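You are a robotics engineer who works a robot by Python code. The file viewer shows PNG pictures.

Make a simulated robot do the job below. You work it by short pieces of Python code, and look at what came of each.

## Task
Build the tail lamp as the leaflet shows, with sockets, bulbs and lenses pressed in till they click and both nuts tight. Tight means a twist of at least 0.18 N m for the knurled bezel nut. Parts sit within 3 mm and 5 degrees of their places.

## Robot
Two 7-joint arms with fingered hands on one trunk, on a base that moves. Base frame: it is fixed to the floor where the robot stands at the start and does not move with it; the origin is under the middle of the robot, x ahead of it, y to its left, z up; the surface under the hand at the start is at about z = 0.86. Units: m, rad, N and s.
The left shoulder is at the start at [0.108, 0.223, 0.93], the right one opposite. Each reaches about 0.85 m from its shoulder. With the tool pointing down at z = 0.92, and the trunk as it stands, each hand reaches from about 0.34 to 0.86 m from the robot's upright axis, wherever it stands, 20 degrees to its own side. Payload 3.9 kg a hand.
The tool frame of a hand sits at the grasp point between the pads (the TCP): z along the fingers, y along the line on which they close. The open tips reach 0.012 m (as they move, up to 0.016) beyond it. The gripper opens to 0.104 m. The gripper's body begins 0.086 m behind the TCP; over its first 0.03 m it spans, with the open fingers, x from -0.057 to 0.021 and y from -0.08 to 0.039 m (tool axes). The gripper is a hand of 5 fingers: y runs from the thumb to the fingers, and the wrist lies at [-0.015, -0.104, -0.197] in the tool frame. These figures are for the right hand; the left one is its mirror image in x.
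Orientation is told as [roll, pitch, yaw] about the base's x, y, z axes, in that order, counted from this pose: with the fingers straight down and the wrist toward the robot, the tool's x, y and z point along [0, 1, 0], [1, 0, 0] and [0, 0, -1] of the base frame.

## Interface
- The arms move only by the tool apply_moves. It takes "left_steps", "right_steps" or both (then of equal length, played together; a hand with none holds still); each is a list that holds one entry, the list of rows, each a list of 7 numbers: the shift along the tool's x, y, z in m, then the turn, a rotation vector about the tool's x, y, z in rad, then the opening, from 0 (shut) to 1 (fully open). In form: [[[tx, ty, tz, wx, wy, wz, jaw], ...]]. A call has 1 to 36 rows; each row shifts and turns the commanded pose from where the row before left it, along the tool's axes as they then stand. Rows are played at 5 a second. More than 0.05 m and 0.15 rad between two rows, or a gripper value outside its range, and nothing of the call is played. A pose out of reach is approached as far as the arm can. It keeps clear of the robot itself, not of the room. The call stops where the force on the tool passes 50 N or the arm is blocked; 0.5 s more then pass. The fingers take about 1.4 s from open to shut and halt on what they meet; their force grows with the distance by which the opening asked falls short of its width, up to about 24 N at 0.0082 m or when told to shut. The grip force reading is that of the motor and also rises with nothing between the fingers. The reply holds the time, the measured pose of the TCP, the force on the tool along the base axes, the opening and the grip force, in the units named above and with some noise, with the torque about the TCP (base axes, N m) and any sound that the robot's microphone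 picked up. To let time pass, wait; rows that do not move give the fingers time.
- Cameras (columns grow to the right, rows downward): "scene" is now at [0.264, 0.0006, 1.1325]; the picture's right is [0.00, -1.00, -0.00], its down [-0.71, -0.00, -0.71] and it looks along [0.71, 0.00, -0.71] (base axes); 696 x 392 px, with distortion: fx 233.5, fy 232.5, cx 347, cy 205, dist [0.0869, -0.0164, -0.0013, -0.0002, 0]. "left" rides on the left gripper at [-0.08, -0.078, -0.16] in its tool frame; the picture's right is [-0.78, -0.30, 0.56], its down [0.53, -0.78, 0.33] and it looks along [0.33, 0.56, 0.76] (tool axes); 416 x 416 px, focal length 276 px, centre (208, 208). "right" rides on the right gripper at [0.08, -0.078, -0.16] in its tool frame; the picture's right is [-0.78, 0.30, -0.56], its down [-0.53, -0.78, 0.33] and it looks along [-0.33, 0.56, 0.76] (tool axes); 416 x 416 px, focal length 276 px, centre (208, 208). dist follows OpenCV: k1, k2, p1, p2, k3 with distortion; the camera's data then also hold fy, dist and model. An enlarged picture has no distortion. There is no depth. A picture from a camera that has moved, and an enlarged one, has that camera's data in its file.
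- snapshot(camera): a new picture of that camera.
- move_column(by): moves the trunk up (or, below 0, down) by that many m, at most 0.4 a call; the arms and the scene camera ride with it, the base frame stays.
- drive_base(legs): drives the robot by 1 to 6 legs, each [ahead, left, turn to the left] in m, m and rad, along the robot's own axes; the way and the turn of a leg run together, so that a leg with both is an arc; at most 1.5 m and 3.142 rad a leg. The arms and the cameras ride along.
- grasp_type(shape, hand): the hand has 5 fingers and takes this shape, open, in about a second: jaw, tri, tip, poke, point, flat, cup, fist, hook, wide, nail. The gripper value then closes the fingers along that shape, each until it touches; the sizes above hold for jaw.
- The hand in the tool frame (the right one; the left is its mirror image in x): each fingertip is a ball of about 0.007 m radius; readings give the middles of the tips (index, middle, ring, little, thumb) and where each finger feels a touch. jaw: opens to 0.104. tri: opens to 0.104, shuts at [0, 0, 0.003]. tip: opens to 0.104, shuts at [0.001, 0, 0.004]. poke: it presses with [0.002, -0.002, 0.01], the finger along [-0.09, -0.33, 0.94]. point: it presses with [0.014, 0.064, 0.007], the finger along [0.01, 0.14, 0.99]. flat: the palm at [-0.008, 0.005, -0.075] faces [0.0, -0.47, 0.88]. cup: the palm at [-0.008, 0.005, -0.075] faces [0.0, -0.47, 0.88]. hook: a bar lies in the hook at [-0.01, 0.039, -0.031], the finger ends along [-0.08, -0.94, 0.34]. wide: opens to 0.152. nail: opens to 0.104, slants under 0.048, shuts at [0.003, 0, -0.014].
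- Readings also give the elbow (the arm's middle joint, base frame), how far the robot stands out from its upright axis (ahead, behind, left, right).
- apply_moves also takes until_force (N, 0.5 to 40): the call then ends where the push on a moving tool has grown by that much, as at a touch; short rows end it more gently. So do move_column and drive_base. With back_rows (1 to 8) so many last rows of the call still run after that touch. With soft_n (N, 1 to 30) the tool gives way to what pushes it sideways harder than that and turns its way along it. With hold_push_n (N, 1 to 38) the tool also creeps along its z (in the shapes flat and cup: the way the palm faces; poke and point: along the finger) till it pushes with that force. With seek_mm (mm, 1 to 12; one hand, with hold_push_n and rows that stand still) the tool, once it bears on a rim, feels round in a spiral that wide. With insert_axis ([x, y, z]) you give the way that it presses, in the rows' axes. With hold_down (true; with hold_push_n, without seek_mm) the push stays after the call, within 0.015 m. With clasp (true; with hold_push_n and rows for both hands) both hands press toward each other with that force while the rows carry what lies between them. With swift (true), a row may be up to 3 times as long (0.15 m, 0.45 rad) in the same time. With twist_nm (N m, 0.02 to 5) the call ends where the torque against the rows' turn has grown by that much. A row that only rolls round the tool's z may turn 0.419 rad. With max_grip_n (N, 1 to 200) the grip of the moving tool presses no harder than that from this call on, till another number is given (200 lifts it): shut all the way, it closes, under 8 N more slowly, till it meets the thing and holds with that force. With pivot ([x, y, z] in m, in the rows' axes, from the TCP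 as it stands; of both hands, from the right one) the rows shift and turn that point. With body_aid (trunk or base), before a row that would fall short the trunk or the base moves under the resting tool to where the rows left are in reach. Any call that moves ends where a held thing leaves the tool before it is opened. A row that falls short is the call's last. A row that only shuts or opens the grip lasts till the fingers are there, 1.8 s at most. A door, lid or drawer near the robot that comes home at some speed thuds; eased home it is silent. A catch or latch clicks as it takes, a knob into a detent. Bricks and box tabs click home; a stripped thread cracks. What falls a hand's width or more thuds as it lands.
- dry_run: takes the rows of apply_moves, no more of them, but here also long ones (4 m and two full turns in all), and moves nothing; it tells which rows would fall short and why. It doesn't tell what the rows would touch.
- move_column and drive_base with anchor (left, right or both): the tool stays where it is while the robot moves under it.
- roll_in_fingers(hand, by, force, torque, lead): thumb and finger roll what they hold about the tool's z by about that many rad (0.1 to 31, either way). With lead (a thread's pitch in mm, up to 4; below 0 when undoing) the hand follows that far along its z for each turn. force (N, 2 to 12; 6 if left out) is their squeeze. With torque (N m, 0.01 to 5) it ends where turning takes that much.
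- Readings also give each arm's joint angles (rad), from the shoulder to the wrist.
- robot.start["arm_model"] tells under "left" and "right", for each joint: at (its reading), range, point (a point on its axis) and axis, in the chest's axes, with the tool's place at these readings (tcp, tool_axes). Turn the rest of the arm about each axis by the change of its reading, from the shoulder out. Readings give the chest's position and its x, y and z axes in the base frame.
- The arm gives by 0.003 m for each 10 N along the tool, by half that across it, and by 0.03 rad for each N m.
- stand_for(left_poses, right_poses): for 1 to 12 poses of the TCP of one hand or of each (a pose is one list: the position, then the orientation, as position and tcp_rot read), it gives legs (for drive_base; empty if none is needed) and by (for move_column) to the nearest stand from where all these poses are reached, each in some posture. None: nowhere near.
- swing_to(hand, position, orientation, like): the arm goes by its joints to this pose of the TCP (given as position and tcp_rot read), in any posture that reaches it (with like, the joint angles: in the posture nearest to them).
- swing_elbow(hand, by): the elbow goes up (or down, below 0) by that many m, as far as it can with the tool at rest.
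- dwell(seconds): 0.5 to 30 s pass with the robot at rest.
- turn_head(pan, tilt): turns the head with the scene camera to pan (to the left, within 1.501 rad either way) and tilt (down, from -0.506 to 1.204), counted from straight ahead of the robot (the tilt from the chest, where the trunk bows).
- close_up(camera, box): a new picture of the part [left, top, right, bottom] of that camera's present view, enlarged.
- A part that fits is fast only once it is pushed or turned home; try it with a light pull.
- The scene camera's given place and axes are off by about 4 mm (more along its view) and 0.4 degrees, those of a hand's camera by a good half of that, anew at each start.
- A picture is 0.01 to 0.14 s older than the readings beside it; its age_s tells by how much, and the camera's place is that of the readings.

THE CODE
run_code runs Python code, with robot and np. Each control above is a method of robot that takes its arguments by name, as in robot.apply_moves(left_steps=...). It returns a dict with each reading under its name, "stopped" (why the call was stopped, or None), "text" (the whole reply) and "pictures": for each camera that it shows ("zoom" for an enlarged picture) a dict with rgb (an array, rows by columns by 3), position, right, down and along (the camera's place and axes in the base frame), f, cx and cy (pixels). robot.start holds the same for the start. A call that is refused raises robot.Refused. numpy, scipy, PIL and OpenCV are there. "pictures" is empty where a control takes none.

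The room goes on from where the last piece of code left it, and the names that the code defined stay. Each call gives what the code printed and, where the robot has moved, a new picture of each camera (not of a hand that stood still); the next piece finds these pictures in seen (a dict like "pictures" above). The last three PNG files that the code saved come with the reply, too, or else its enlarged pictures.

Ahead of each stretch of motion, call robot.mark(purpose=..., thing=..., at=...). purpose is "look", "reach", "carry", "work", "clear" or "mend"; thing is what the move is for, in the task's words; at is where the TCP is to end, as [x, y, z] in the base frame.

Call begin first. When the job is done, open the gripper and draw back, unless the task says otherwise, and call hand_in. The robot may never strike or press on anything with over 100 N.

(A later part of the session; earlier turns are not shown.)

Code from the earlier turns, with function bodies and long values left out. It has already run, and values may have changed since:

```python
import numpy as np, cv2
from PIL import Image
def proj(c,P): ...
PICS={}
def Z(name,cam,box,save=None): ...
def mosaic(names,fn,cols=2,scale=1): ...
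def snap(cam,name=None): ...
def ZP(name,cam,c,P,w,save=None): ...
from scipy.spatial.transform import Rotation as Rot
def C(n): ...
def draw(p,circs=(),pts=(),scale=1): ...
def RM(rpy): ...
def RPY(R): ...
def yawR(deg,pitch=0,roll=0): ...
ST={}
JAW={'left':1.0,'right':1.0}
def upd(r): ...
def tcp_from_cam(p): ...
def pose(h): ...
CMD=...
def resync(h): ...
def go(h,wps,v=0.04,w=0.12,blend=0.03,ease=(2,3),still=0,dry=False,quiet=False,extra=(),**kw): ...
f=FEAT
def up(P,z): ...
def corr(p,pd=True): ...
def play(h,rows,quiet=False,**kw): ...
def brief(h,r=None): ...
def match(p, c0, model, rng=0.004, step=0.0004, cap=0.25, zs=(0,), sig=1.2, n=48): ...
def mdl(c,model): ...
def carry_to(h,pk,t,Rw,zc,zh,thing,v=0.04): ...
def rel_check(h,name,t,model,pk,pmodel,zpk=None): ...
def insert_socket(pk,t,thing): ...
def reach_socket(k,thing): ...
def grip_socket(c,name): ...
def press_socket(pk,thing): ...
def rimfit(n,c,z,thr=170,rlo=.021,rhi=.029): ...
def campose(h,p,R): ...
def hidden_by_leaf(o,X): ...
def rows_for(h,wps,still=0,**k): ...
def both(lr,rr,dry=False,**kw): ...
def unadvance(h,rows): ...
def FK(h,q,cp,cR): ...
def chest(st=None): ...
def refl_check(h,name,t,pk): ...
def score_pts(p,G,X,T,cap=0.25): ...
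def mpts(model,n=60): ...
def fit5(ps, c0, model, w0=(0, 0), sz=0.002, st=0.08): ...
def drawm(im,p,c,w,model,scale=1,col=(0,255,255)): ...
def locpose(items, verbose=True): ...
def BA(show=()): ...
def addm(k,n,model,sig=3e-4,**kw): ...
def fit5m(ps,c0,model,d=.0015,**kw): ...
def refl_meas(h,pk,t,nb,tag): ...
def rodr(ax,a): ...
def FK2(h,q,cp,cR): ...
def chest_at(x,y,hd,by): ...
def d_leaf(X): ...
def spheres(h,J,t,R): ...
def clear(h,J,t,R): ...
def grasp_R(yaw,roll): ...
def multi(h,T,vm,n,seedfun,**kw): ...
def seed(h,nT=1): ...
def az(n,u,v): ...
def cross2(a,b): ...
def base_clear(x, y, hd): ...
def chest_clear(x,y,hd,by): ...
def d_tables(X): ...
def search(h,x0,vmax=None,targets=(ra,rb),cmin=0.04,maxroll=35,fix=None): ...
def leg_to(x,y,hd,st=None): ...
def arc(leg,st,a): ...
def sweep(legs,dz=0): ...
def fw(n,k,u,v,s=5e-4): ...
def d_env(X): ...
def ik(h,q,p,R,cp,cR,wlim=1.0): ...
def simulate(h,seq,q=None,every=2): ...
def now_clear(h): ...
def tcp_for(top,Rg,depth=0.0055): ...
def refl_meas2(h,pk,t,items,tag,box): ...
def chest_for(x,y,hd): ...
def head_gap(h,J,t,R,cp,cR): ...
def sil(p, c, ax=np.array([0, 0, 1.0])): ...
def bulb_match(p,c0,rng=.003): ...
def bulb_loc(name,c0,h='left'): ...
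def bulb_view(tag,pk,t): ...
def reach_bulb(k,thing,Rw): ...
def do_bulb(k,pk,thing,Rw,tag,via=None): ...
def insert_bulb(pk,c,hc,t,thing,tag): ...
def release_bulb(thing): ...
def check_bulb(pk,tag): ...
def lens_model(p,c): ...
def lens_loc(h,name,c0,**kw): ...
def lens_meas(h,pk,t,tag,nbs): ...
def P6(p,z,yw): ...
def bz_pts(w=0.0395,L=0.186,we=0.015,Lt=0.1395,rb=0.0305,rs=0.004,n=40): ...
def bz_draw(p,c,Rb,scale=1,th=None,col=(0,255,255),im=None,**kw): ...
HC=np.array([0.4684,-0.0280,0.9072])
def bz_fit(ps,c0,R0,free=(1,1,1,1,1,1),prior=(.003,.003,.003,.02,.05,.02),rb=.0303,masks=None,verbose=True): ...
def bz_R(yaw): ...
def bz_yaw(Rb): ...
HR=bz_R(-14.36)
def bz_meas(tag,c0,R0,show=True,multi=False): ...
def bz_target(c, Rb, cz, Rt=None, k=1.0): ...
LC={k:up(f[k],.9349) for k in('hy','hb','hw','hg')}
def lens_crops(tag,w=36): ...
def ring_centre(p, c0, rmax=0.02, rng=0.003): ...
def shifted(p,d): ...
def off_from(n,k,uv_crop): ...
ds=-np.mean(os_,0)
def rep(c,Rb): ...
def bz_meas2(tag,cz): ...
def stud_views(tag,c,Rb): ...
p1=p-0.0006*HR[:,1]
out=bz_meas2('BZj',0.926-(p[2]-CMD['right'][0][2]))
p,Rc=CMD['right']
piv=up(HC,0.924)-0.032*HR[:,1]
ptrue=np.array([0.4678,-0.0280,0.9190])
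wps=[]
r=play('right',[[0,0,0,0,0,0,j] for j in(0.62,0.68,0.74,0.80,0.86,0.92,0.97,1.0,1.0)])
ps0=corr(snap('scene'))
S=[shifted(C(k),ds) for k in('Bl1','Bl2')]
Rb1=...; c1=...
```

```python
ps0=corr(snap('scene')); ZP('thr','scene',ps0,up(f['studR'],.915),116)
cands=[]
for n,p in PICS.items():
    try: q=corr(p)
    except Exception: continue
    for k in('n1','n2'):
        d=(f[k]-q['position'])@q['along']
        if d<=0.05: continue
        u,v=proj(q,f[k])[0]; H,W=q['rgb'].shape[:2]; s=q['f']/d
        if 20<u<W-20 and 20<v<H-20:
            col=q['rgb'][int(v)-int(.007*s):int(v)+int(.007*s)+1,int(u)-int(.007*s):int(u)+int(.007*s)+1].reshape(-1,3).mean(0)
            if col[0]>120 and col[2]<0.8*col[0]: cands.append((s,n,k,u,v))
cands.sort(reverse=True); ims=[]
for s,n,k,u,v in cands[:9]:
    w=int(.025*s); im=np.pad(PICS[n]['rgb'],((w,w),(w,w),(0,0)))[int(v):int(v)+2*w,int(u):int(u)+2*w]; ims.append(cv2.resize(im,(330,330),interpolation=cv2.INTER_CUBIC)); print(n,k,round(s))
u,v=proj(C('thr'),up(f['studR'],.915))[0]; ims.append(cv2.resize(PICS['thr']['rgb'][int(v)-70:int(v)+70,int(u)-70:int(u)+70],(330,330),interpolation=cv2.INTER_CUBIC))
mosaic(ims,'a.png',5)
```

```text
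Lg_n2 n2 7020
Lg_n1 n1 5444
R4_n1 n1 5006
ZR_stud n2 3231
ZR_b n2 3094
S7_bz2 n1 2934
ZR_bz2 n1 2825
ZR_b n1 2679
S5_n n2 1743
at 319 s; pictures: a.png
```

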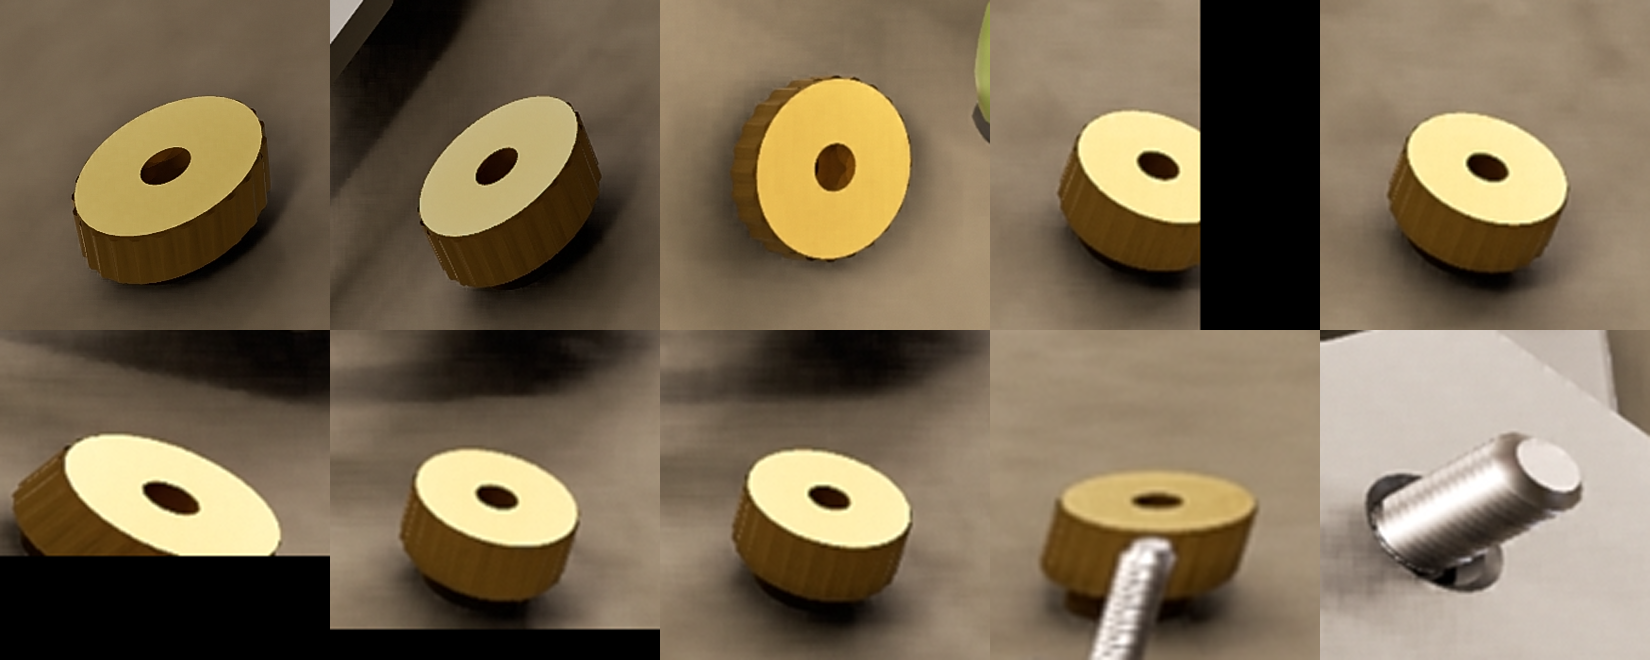

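```python
for n,k in(('Lg_n2','n2'),('Lg_n1','n1'),('R4_n1','n1'),('ZR_b','n2'),('ZR_b','n1')):
    p=C(n); best=max(((match(p,f[k],[(0,r_),(0,.0033)],rng=.003)+(r_,)) for r_ in np.arange(.012,.0142,.0002)),key=lambda x:x[1]); print(n,k,best)
def nut_model(p,c,r=.013,hh=.010):
    a=np.degrees(np.arctan2(*(p['position']-c)[1::-1]))
    return [(0,r),(0,.0033),(-hh,r,a-70,a+70)]
ims=[]
for n,k in(('Lg_n2','n2'),('Lg_n1','n1'),('R4_n1','n1'),('ZR_b','n2'),('S5_n','n2')):
    p=C(n); c,s=match(p,f[k],[(0,.013),(0,.0033)],rng=.004); d=(c-p['position'])@p['along']; s=p['f']/d; sc=330/(.05*s)
    im=drawm(draw(p,scale=sc),p,c,np.zeros(3),nut_model(p,c)+[(-.0155,.008)],sc); u,v=proj(p,c)[0]*sc
    ims.append(np.pad(im,((165,165),(165,165),(0,0)))[int(v)+30:int(v)+360,int(u):int(u)+330])
mosaic(ims,'a.png',5)
```

```text
Lg_n2 n2 (array([ 0.4386, -0.3466,  0.8755]), np.float64(0.9287573979532189), np.float64(0.012400000000000001))
Lg_n1 n1 (array([ 0.5403, -0.3723,  0.8754]), np.float64(0.9390924626443081), np.float64(0.012400000000000001))
R4_n1 n1 (array([ 0.5405, -0.3738,  0.8754]), np.float64(0.9229972302598854), np.float64(0.012400000000000001))
ZR_b n2 (array([ 0.4385, -0.3467,  0.8755]), np.float64(0.9315462328014169), np.float64(0.012400000000000001))
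ZR_b n1 (array([ 0.5404, -0.3725,  0.8754]), np.float64(0.9375746348234165), np.float64(0.012400000000000001))
at 319 s; pictures: a.png
```

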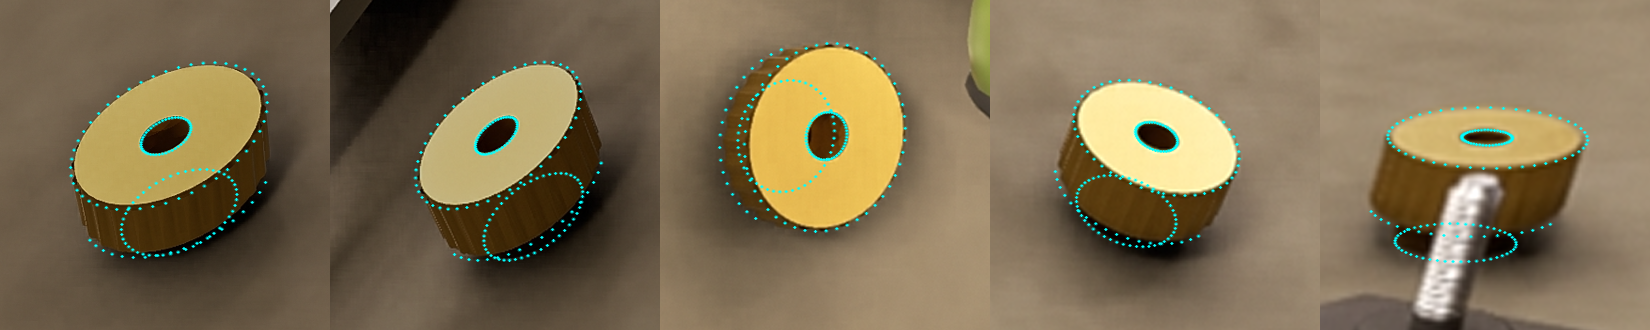

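```python
resync('right'); p,Rc=CMD['right']
YN=yawR(-14.3)
wr=[(up(p,0.962),None,1.0),(up(f['n2'],0.955)+[0,.015,0],YN,1.0),(up(f['n2'],0.915),YN,1.0)]
go('right',wr,v=0.04,blend=[.025,.03],ease=(3,4),dry=True)
robot.mark(purpose='reach',thing='first knurled nut',at=[float(x) for x in up(f['n2'],0.875)])
r=go('right',wr,v=0.04,blend=[.025,.03],ease=(3,4))
r=upd(robot.grasp_type(shape='tip',hand='right')); JAW['right']=1.0
NM=lambda p,c:[(0,.0124),(0,.0032)]
def nut_loc(name,c0,box=(140,190,260,310),**kw):
    p=corr(Z(name,'right',box)); c,s=match(p,c0,NM(p,c0),**kw); t,R=tcp_from_cam(PICS[name])
    print(name,c,round(s,2),'vs guess',((c-c0)*1000).round(1),'in tool',(R.T@(c-t)*1000).round(1))
    return c,R.T@(c-t),drawm(draw(p,pts=proj(p,c),scale=1.5),p,c,np.zeros(3),NM(p,c0),1.5)
c,t,im=nut_loc('N2a',f['n2'],box=(110,210,230,330),rng=.005); Image.fromarray(im).save('a.png')
ps0=corr(snap('scene')); ZP('Bm1','scene',ps0,up(HC,.91)+0.11*HR[:,0],150); ZP('Bm2','scene',ps0,up(HC,.91)-0.11*HR[:,0],230)
S=[shifted(C(k),ds) for k in('Bm1','Bm2')]; c1,Rb1=up(HC,.9075),HR
for k in range(2): c1,Rb1=bz_fit(S,c1,Rb1,prior=(.01,.01,.01,.2,.2,.05))
rep(c1,Rb1); mosaic([p_['rgb'] for p_ in S],'b.png',2,1.15)
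```

```text
13 rows: right hand would fall short: row 13 (row 13: joint 4 at its end (1 is at the shoulder); short by 0.008 m and 0.0 rad; the last pose is in reach with the trunk moved by -0.05 m; with body_aid the robot looks for a place from which the rows are in reach)
right fingertips at the last pose, as now bent (base frame): [[0.498, -0.353, 0.911], [0.494, -0.371, 0.91], [0.426, -0.37, 0.969], [0.422, -0.38, 0.975], [0.382, -0.333, 0.911]]
right t 322.2 pos [0.4394, -0.3461, 0.9217] rot [-0.001, -0.007, -0.256] F [-0.3, 1.0, -0.3] T [-0.01, 0.0, -0.02] w 0.099 gf 0.1 tips [[0.0092, 0.0581, 0.0028], [0.0001, -0.0589, 0.0023]]
   | right hand out of reach, approached as far as the arm can: row 13 (row 13: joint 4 at its end (1 is at the shoulder); short by 0.009 m and 0.0 rad)
   now [ 0.4382 -0.3455  0.9231] err mm [-0.3  1.   8.1] rot err [ 0.002 -0.005 -0.006]
N2a [ 0.438  -0.3463  0.8755] 0.93 vs guess [-0.5  0.3  0. ] in tool [-1.1 -0.2 47.6]
n [91, 104] med res mm 0.14 x [-0.4  0.4  0.9] [ 0.75 -0.22  0.18]
n [91, 104] med res mm 0.14 x [-0.  0. -0.] [-0. -0. -0.]
   off along,across(ahead) mm -0.4 -0.4 z 0.9084 yaw err 0.18 tilt [0.23 0.75]
at 324 s; pictures: scene, right, a.png, b.png
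```

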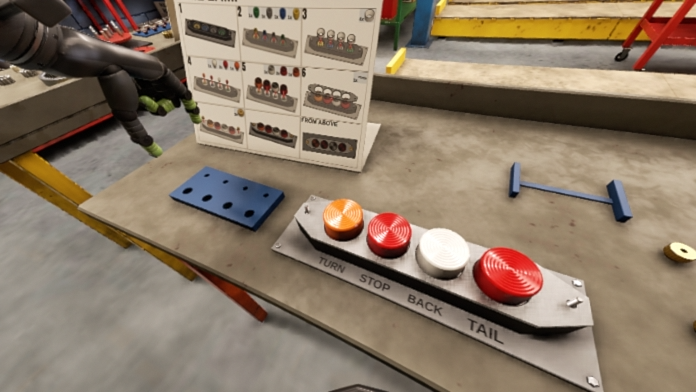

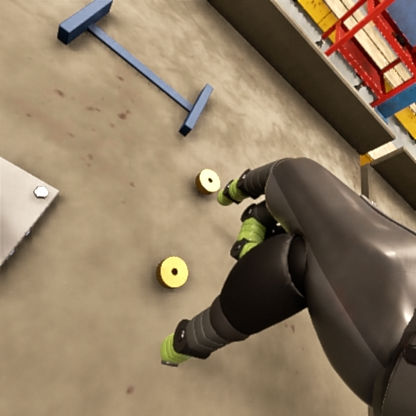

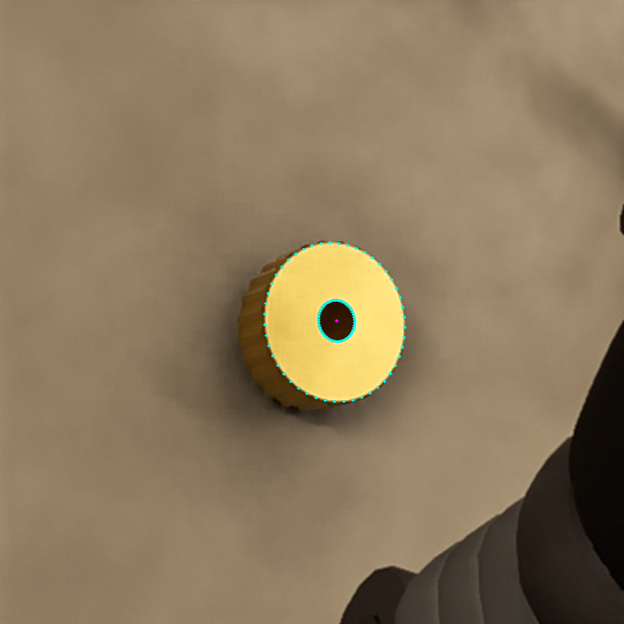

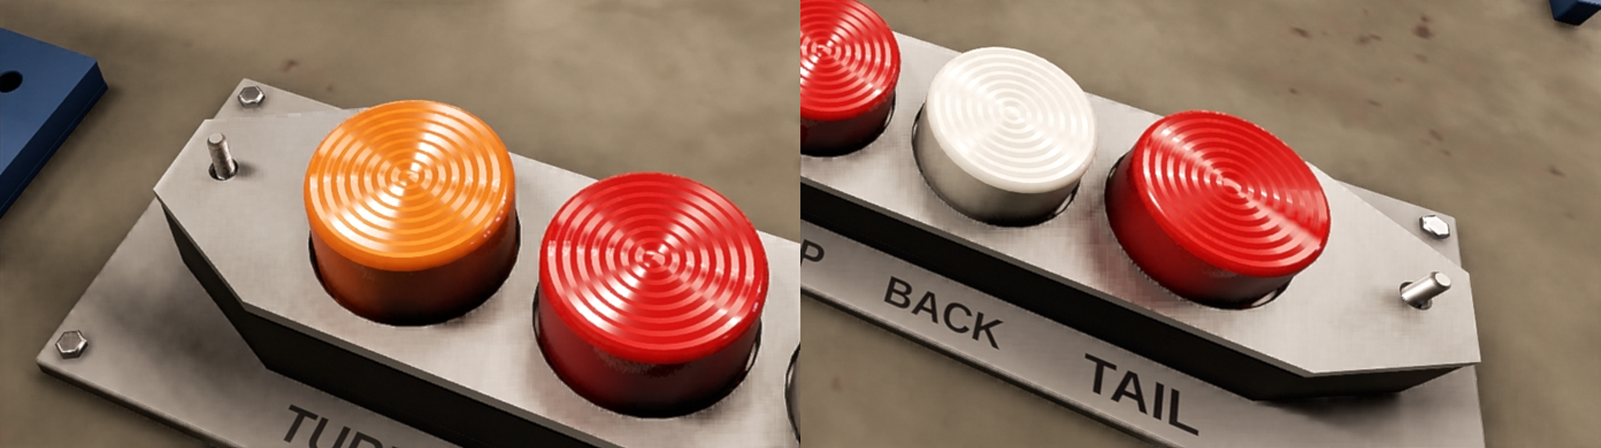

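```python
r=upd(robot.drive_base(legs=[[-0.08,0,0]],anchor='right')); print(r['stopped'],r['robot x, y, heading'],r['right_position'],r['right_tcp_rot'],r['left_position'],r['chest position'],r['right_joint angles'])
CMD['left']=(np.array(ST['left_position']),RM(ST['left_tcp_rot'])); snap('right'); resync('right'); print(CMD['right'][0])
c,t,im=nut_loc('N2b',f['n2'],box=(110,210,230,330),rng=.008); Image.fromarray(im).save('a.png')
```

```text
None [0.0127, 0.0035, -0.011] [0.4397, -0.3462, 0.9219] [-0.001, -0.006, -0.255] [0.4881, 0.3498, 0.9981] [0.0544, 0.0018, 1.0031] [2.239, 1.452, -1.511, 2.299, -1.792, 1.581, -2.089]
[ 0.4387 -0.3457  0.9232]
N2b [ 0.4389 -0.3482  0.8755] 0.93 vs guess [ 0.4 -1.6  0. ] in tool [-1.5 -0.1 49.3]
at 329 s; pictures: scene, left, a.png
```

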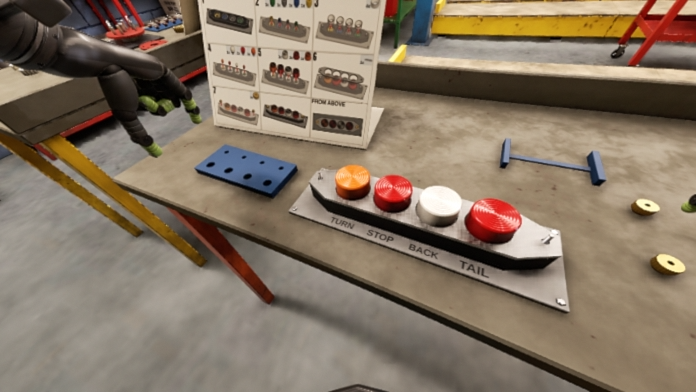

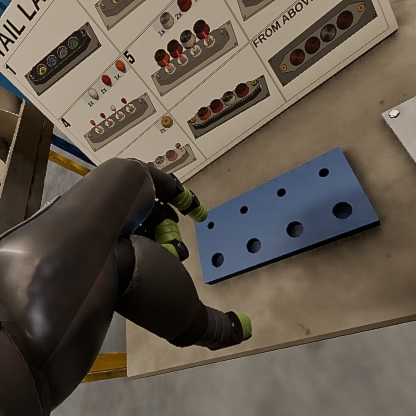

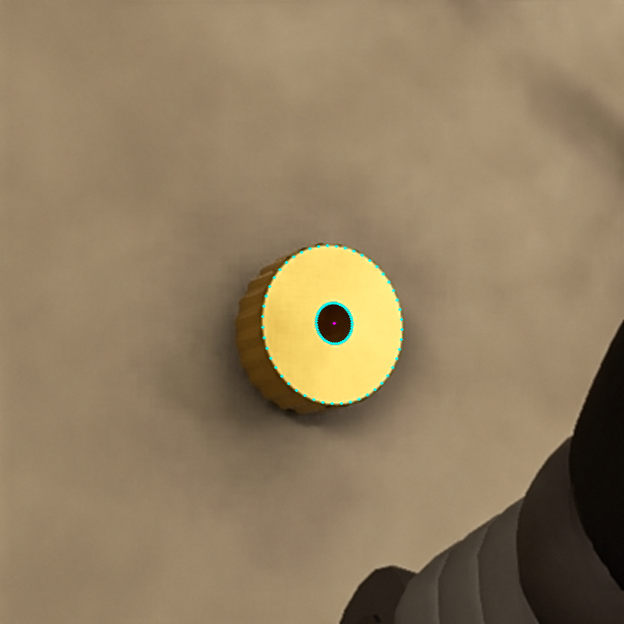

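```python
p,Rc=CMD['right']; tg=p+Rc@np.array([-0.0013,0.0008,0]); tg[2]=0.8765
go('right',[(up(tg,0.895),YN,0.45),(tg,YN,0.38)],v=0.012,ease=(1,2),dry=True)
r=go('right',[(up(tg,0.895),YN,0.45),(tg,YN,0.38)],v=0.012,ease=(1,2),still=2)
c,t,im=nut_loc('N2c',f['n2'],box=(150,190,250,290),rng=.005,zs=(-.003,-.002,-.001,0,.001,.002,.003)); Image.fromarray(im).save('a.png')
```

```text
6 rows: every row is in reach
right fingertips at the last pose, as now bent (base frame): [[0.496, -0.362, 0.873], [0.433, -0.356, 0.922], [0.427, -0.37, 0.931], [0.423, -0.381, 0.937], [0.382, -0.334, 0.873]]
right t 332.8 pos [0.4397, -0.3469, 0.8757] rot [-0.002, -0.003, -0.247] F [0.3, 0.0, 0.1] T [0.01, 0.02, 0.01] w 0.0358 gf 0.1 tips [[0.001, 0.0265, 0.004], [-0.0004, -0.0267, 0.0034]]
   | right_mean force: [-0.02, -0.12, 0.03]
   now [ 0.439  -0.3459  0.8782] err mm [-0.2  1.2  1.7] rot err [ 0.001 -0.     0.002]
N2c [ 0.438  -0.3469  0.8755] 0.89 vs guess [-0.5 -0.3  0. ] in tool [-1.2 -0.7  2.8]
at 333 s; pictures: scene, right, a.png
```

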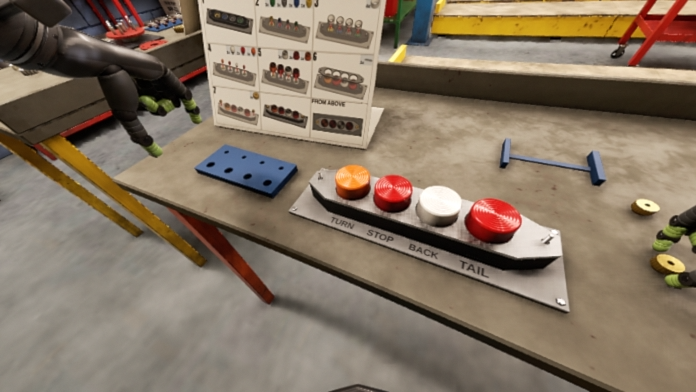

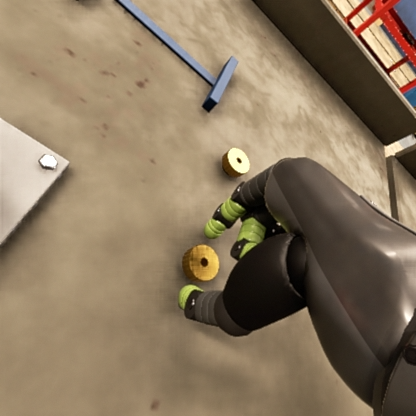

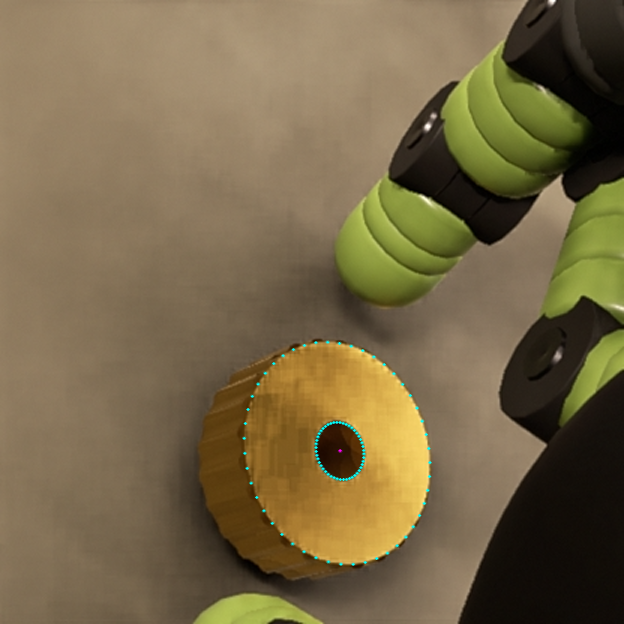

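```python
r=play('right',[[-0.0008,0,0.002,0,0,0,0.34],[-0.0007,0,0.0013,0,0,0,0.31],[0,0,0,0,0,0,0.0]],max_grip_n=6)
c,t,im=nut_loc('N2d',f['n2'],box=(150,190,250,290),rng=.004,zs=(-.002,-.001,0,.001,.002)); Image.fromarray(im).save('a.png')
```

```text
right t 334.5 pos [0.4407, -0.3474, 0.8741] rot [-0.002, -0.004, -0.247] F [0.5, 0.1, 1.4] T [0.01, -0.06, -0.01] w 0.0181 gf 5.7 tips [[0.0006, 0.0163, 0.0035], [0.0001, -0.0191, 0.0027]]
   | right_touch: [[0.0007, 0.0146, 0.0061], -, -, -, [-0.0001, -0.013, 0.0027]]
   now [ 0.4397 -0.3485  0.8749] err mm [0.9 0.1 1.7] rot err [-0.001 -0.003  0.004]
N2d [ 0.4405 -0.3475  0.8755] 0.86 vs guess [ 2.  -0.9  0. ] in tool [ 1.2  0.5 -0.5]
at 334 s; pictures: scene, right, a.png
```

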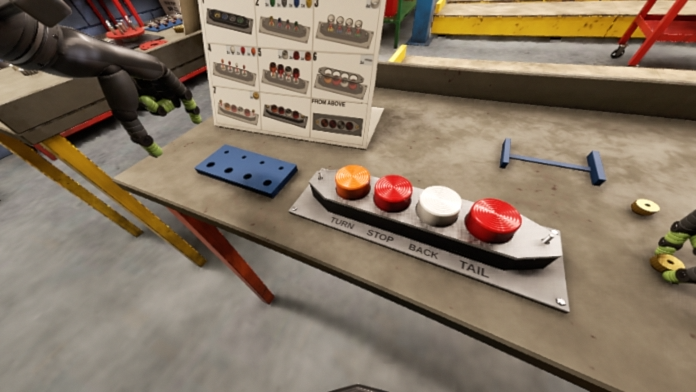

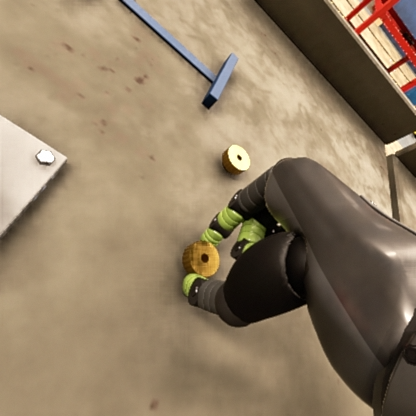

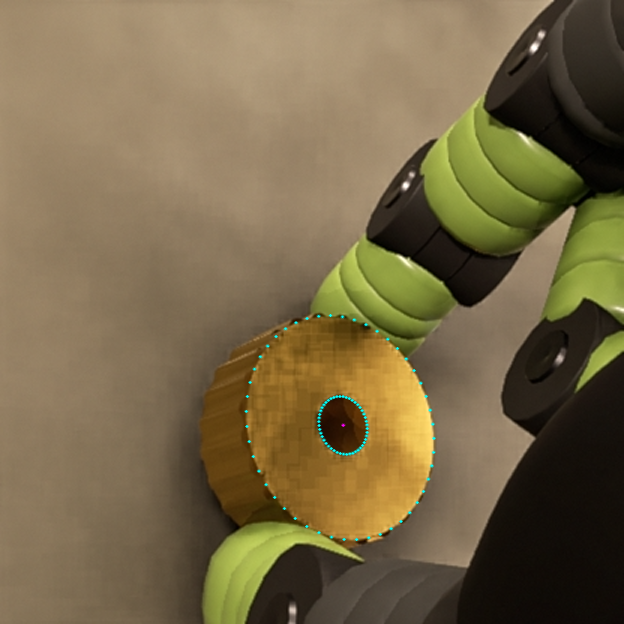

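```python
tN=t.copy(); off=YN@tN; off[2]=0; tg=f['studR']-off
robot.mark(purpose='carry',thing='first nut onto the right stud',at=[float(x) for x in up(tg,0.935)])
wr=[(up(CMD['right'][0],0.95),None,0),(up(tg,0.958)+[0,-.015,0],YN,0),(up(tg,0.9435),YN,0)]
r=go('right',wr,v=0.03,blend=[.04,.015],ease=(3,4),still=2)
tp,R=pose('right')
pz=corr(Z('N2e','right',(140,195,250,305))); tp,R=tcp_from_cam(PICS['N2e'])
cN,wN,s=fit5m([pz],tp+R@tN,NM(0,0)+nut_model(pz,tp+R@tN,r=.0127)[2:],sz=.001,st=.08,d=.001); print(cN,np.degrees(wN),s,'in tool',R.T@(cN-tp))
ps=corr(ZP('N2es','scene',corr(snap('scene')),up(f['studR'],.925),116))
def nut_draw(p,c,w,sc,stud):
    im=draw(p,circs=[(stud,.002),(up(stud,.908),.0036)],pts=proj(p,c),scale=sc); return drawm(im,p,c,w,NM(0,0)+[(-.010,.0127),(-.0155,.008)],sc,(255,0,255))
mosaic([nut_draw(pz,cN,wN,1.5,f['studR']),nut_draw(ps,cN,wN,1.5,f['studR'])],'a.png',2,0.8)
mosaic([draw(pz,scale=1.5),draw(ps,scale=1.5)],'b.png',2,0.8)
```

```text
right t 337.8 pos [0.4264, -0.1934, 0.9413] rot [-0.002, -0.003, -0.247] F [0.3, 0.0, -0.4] T [0.01, 0.0, 0.01] w 0.0166 gf 6.0 tips [[0.0002, 0.0173, 0.0048], [0.0008, -0.0185, 0.0029]]
   | right_mean force: [0.28, -0.17, -0.57]
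   | right_touch: [[-0.0002, 0.0138, 0.0038], -, -, -, [0.0017, -0.013, 0.0026]]
   now [ 0.4252 -0.1929  0.9439] err mm [-0.3  0.8  0.4] rot err [-0.002 -0.003  0.005]
[ 0.4273 -0.1918  0.9436] [-1.1084  0.7639  0.    ] 0.8670780194496535 in tool [0.0016 0.0018 0.0003]
at 338 s; pictures: scene, right, a.png, b.png
```

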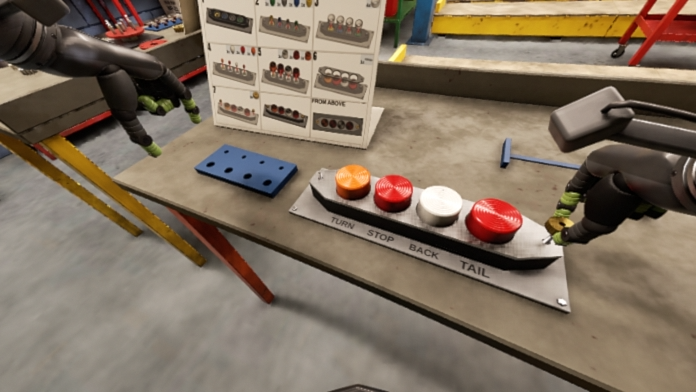

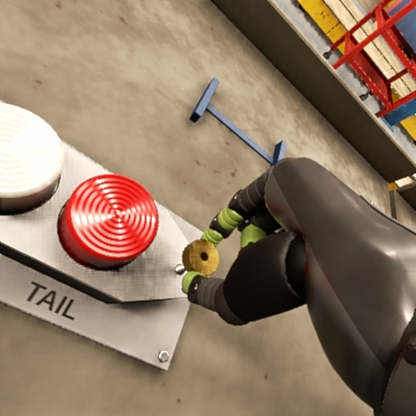

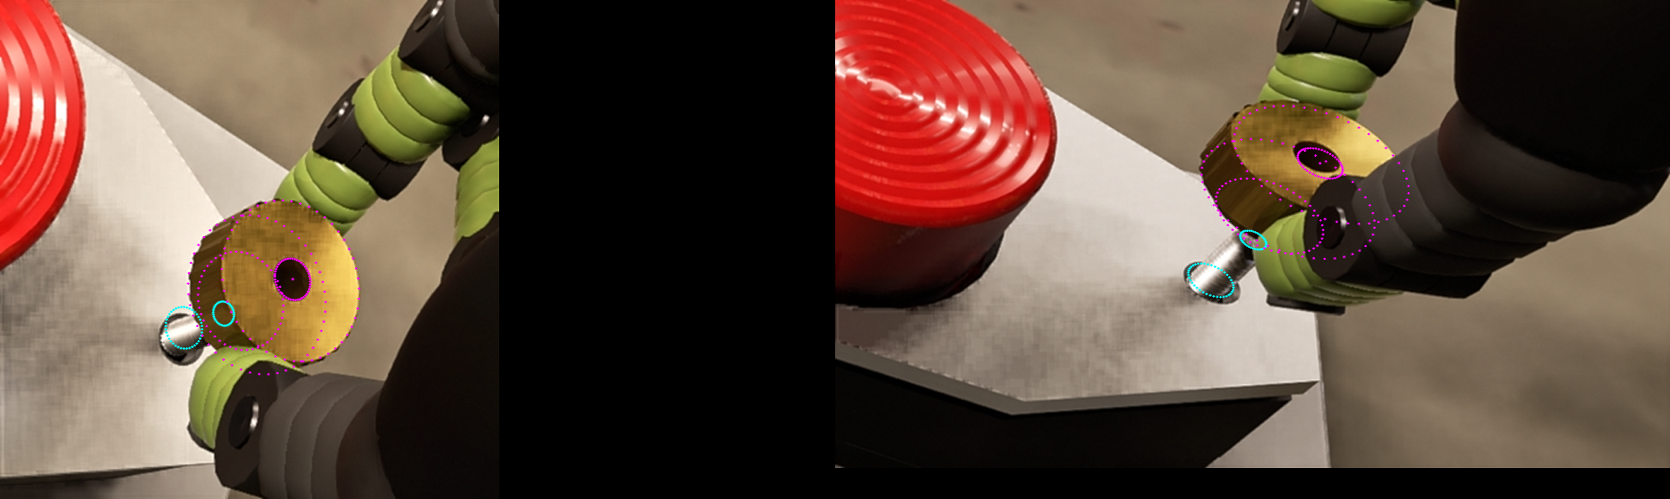

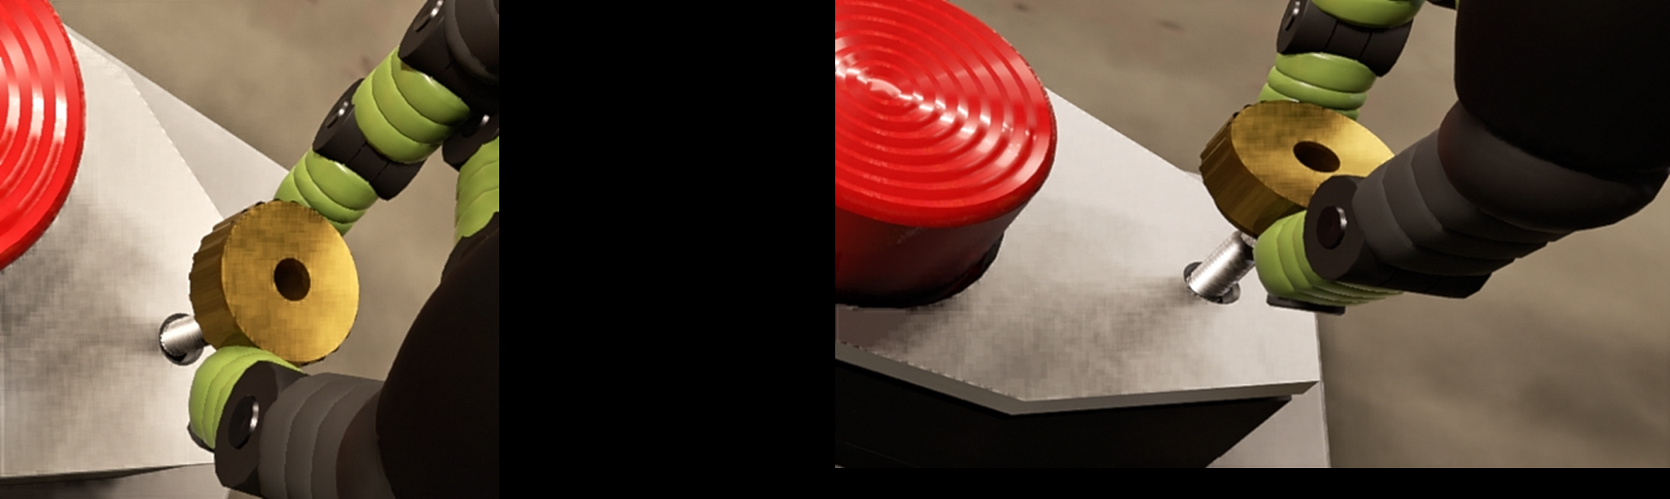

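```python
def lens_top_model(p,c):
    a=np.degrees(np.arctan2(*(p['position']-c)[1::-1])); return [(-.0012,.0283,a+100,a+260),(-.0272,.029,a-60,a+60)]
pr=corr(snap('right'))
p1=corr(ZP('N2f_l','right',pr,up(f['hg'],.925),130)); c1,s=match(p1,LC['hg'],lens_top_model(p1,LC['hg'])[:1]+[(0,.0263)],rng=.004); print('lens',(c1-LC['hg'])*1000,s)
p2=corr(ZP('N2f_s','right',pr,up(f['studR'],.91),70)); p3=corr(ZP('N2f_b','right',pr,f['b4'],70))
mosaic([drawm(draw(p1,pts=proj(p1,np.array([c1,LC['hg']])),scale=1.3),p1,c1,np.zeros(3),[(-.0012,.0283)],1.3),draw(p2,circs=[(up(f['studR'],z),.003) for z in(.9075,.912)],scale=1.3),draw(p3,circs=[(f['b4'],.004)],pts=proj(p3,f['b4']),scale=1.3)],'a.png',3)
print([ (p['position']-pz['position']).round(4) for p in(p1,p2,p3)])
```

```text
lens [-0.7 -0.1  0. ] 0.7299470762238786
[array([0., 0., 0.]), array([0., 0., 0.]), array([0., 0., 0.])]
at 338 s; pictures: a.png
```

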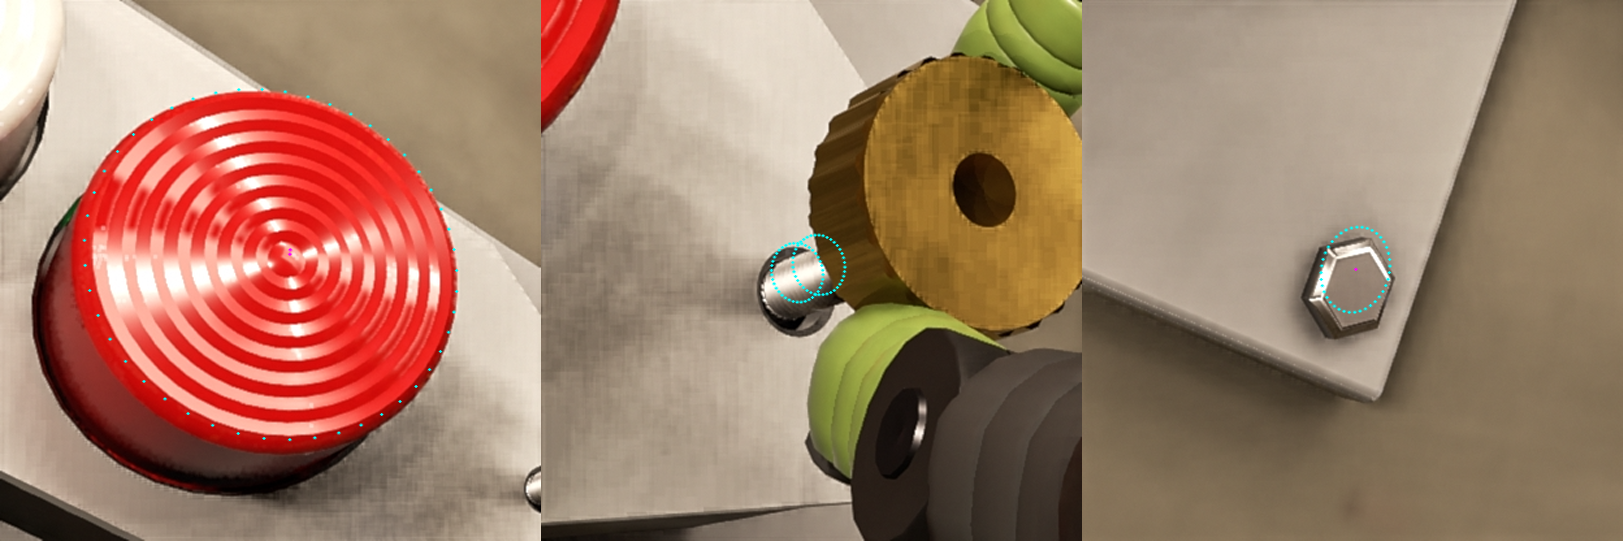

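```python
p=CMD['right'][0]+[-0.0023,-0.0004,0]; z0=p[2]
r=go('right',[(p-[0,0,.003],None,0),(p-[0,0,.014],None,0)],v=0.002,blend=0.001,ease=(0,1),until_force=3); print(CMD['right'][0])
def nut_meas(tag,stud,t0,show=True):
    pz=corr(Z(tag,'right',(140,195,250,305))); tp,R=tcp_from_cam(PICS[tag])
    cN,wN,s=fit5m([pz],tp+R@t0,NM(0,0)+nut_model(pz,tp+R@t0,r=.0127)[2:],sz=.002,st=.08,d=.001); print('hand',cN,'tilt',np.degrees(wN).round(1),round(s,2),'in tool',R.T@(cN-tp))
    ps=corr(ZP(tag+'s','scene',corr(snap('scene')),up(stud,.922),116))
    if show: mosaic([nut_draw(pz,cN,wN,1.5,stud),draw(ps,circs=[(up(stud,z),.0032) for z in(.923,.935)],scale=1.5)],'a.png',2,0.8)
    return cN,wN,tp,R
cN,wN,tp,R=nut_meas('N2g',f['studR'],np.array([.0016,.0018,.0003]))
```

```text
right t 339.8 pos [0.4248, -0.1948, 0.9321] rot [-0.002, -0.003, -0.247] F [1.7, 0.2, -1.0] T [-0.06, -0.06, 0.01] w 0.0187 gf 6.7 tips [[0.0, 0.017, 0.0039], [0.0008, -0.0185, 0.0029]]
   | right_touch: [[0.0014, 0.0131, 0.004], -, -, -, [0.0005, -0.0125, 0.0036]]
   | stopped in row 8 (right hand): the force on the tool changed by as much as was asked; the commanded pose now lies on the row's line, as far along as the tool got
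   now [ 0.4229 -0.1942  0.9352] err mm [-0.2 -0.1  3.1] rot err [-0.002 -0.002  0.002]
[ 0.4231 -0.1942  0.9321]
hand [ 0.4252 -0.1935  0.9344] tilt [-2.1  1.6  0. ] 0.88 in tool [0.0012 0.002  0.0008]
at 340 s; pictures: scene, right, a.png
```

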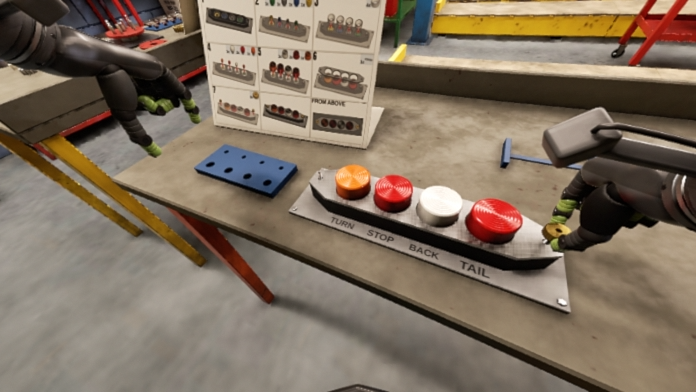

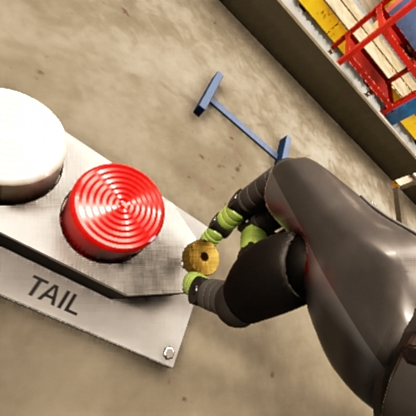

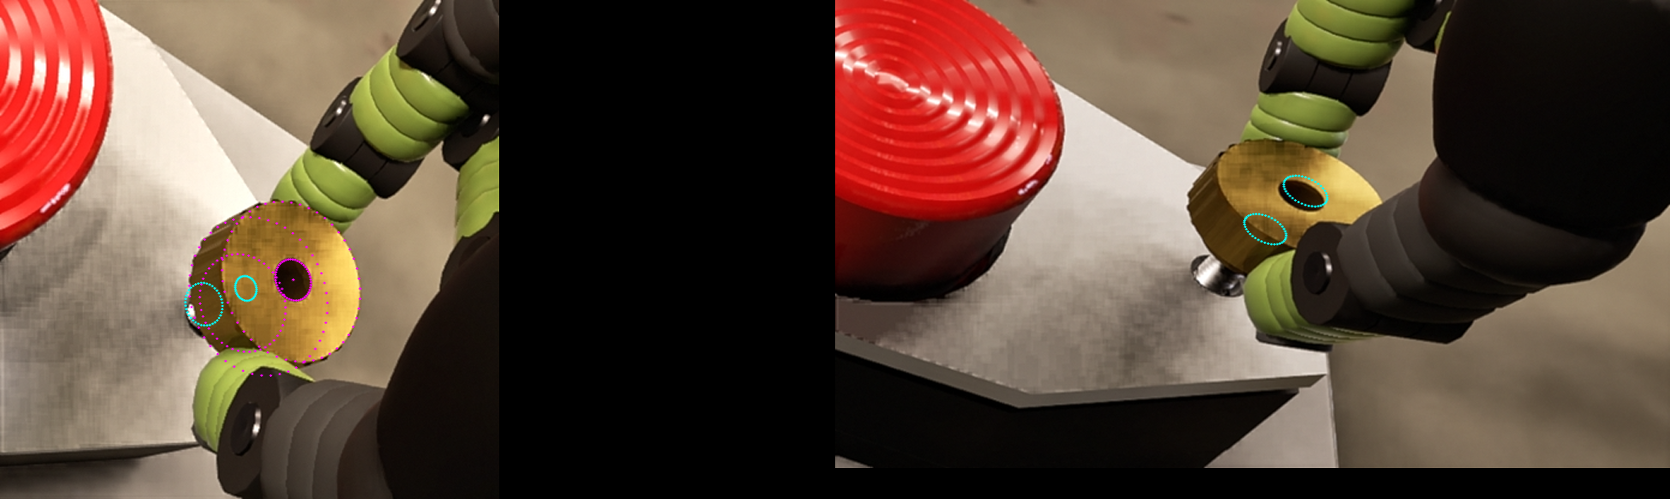

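```python
robot.mark(purpose='work',thing='screw down the right nut',at=[0.424,-0.194,0.923])
r=play('right',[[0,0,0.001,0,0,0,0]],quiet=True); brief('right',r)
r=upd(robot.roll_in_fingers(hand='right',by=6.28,force=6,torque=0.1,lead=1.0)); brief('right',r)
cN,wN,tp,R=nut_meas('N2h',f['studR'],np.array([.0016,.0018,.0003])); print(tp)
```

```text
right t 340.0 pos [0.4248, -0.1948, 0.9322] rot [-0.002, -0.003, -0.247] F [1.4, -0.1, -1.0] T [-0.01, -0.04, 0.0] w 0.0187 gf 6.0 tips [[0.0, 0.017, 0.0039], [0.0008, -0.0185, 0.0029]]
   | right_touch: [[0.0013, 0.0131, 0.0046], -, -, -, [0.0006, -0.0119, 0.0026]]
right t 360.5 pos [0.4236, -0.1945, 0.9305] rot [-0.002, -0.003, -0.247] F [-0.6, 0.4, 0.2] T [-0.01, 0.03, 0.01] w 0.0254 gf 0.0 tips [[0.0071, 0.0204, 0.0056], [-0.0071, -0.0196, 0.0034]]
   | fingers rolled: 6.336
   | strokes: 10
hand [ 0.4235 -0.1912  0.9286] tilt [ 0.6 -0.2  0. ] 0.83 in tool [0.003  0.0016 0.0053]
[ 0.4212 -0.1937  0.9338]
at 361 s; pictures: scene, right, a.png
```

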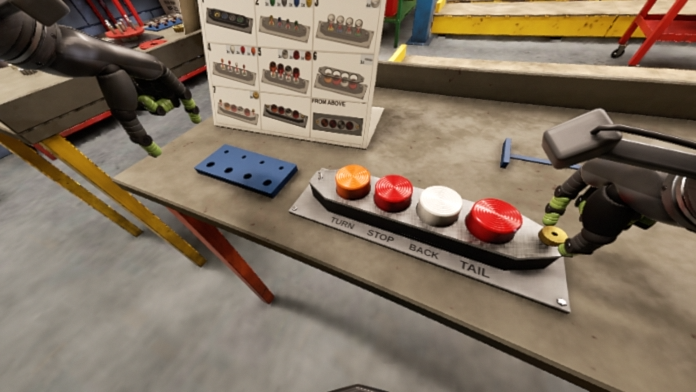

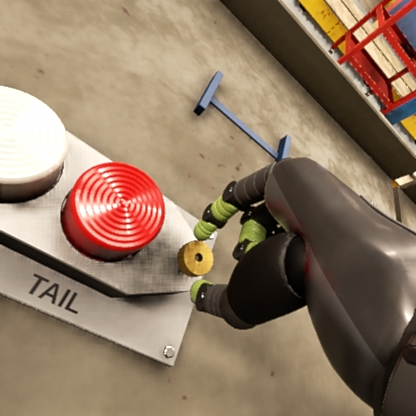

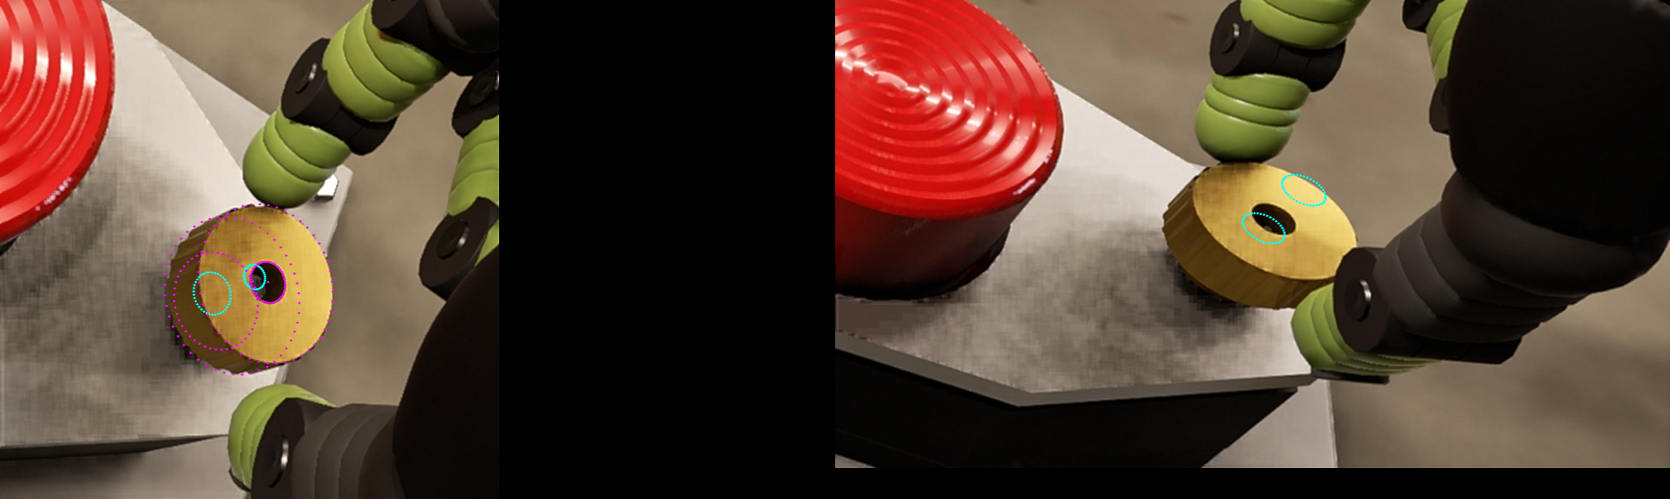

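```python
def nut_z(tag,stud,z0,show=True):
    # height of the nut's top from the head camera (it is on the stud's axis), and its place in the tool frame
    ps0=corr(snap('scene')); ps=corr(ZP(tag+'s','scene',ps0,up(stud,.922),116))
    k='hg' if stud[1]<0 else 'hy'
    pl=corr(ZP(tag+'l','scene',ps0,LC[k],116)); cl,sl=match(pl,LC[k],lens_top_model(pl,LC[k])[:1]+[(0,.0263)],rng=.003)
    c,s=match(ps,up(stud,z0),NM(0,0),rng=.006)
    d=c-ps['position']; zs=np.arange(.915,.94,.0001); P=ps['position']+d*((zs-ps['position'][2])/d[2])[:,None]; e=np.linalg.norm(P[:,:2]-stud[:2],axis=1); z=zs[e.argmin()]
    pz=corr(Z(tag,'right',(140,195,250,305))); tp,R=tcp_from_cam(PICS[tag])
    ch,sh=match(pz,up(stud,z),NM(0,0),rng=.005,zs=np.arange(-.005,.0051,.001))
    ch0,sh0=match(pz,up(stud,z),NM(0,0),rng=.005)
    print('top z',z.round(4),'miss',e.min().round(4),round(s,2),'| in tool (by size)',(R.T@(ch-tp)*1000).round(1),round(sh,3),'(at that z)',(R.T@(ch0-tp)*1000).round(1),round(sh0,3),'tcp',tp)
    if show: mosaic([drawm(draw(pz,scale=1.5),pz,ch,np.zeros(3),NM(0,0),1.5),drawm(draw(ps,scale=1.5),ps,c,np.zeros(3),NM(0,0),1.5)],'a.png',2,0.8)
    return z,R.T@(ch-tp),R.T@(ch0-tp)
z,t1,t0=nut_z('N2i',f['studR'],0.926)
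Image.fromarray(PICS['N2is']['rgb']).resize((1392,780),Image.LANCZOS).save('b.png')
```

```text
top z 0.926 miss 0.0 0.88 | in tool (by size) [2.3 2.4 6.8] 0.895 (at that z) [1.7 2.8 7.8] 0.895 tcp [ 0.4212 -0.1937  0.9338]
at 361 s; pictures: a.png, b.png
```

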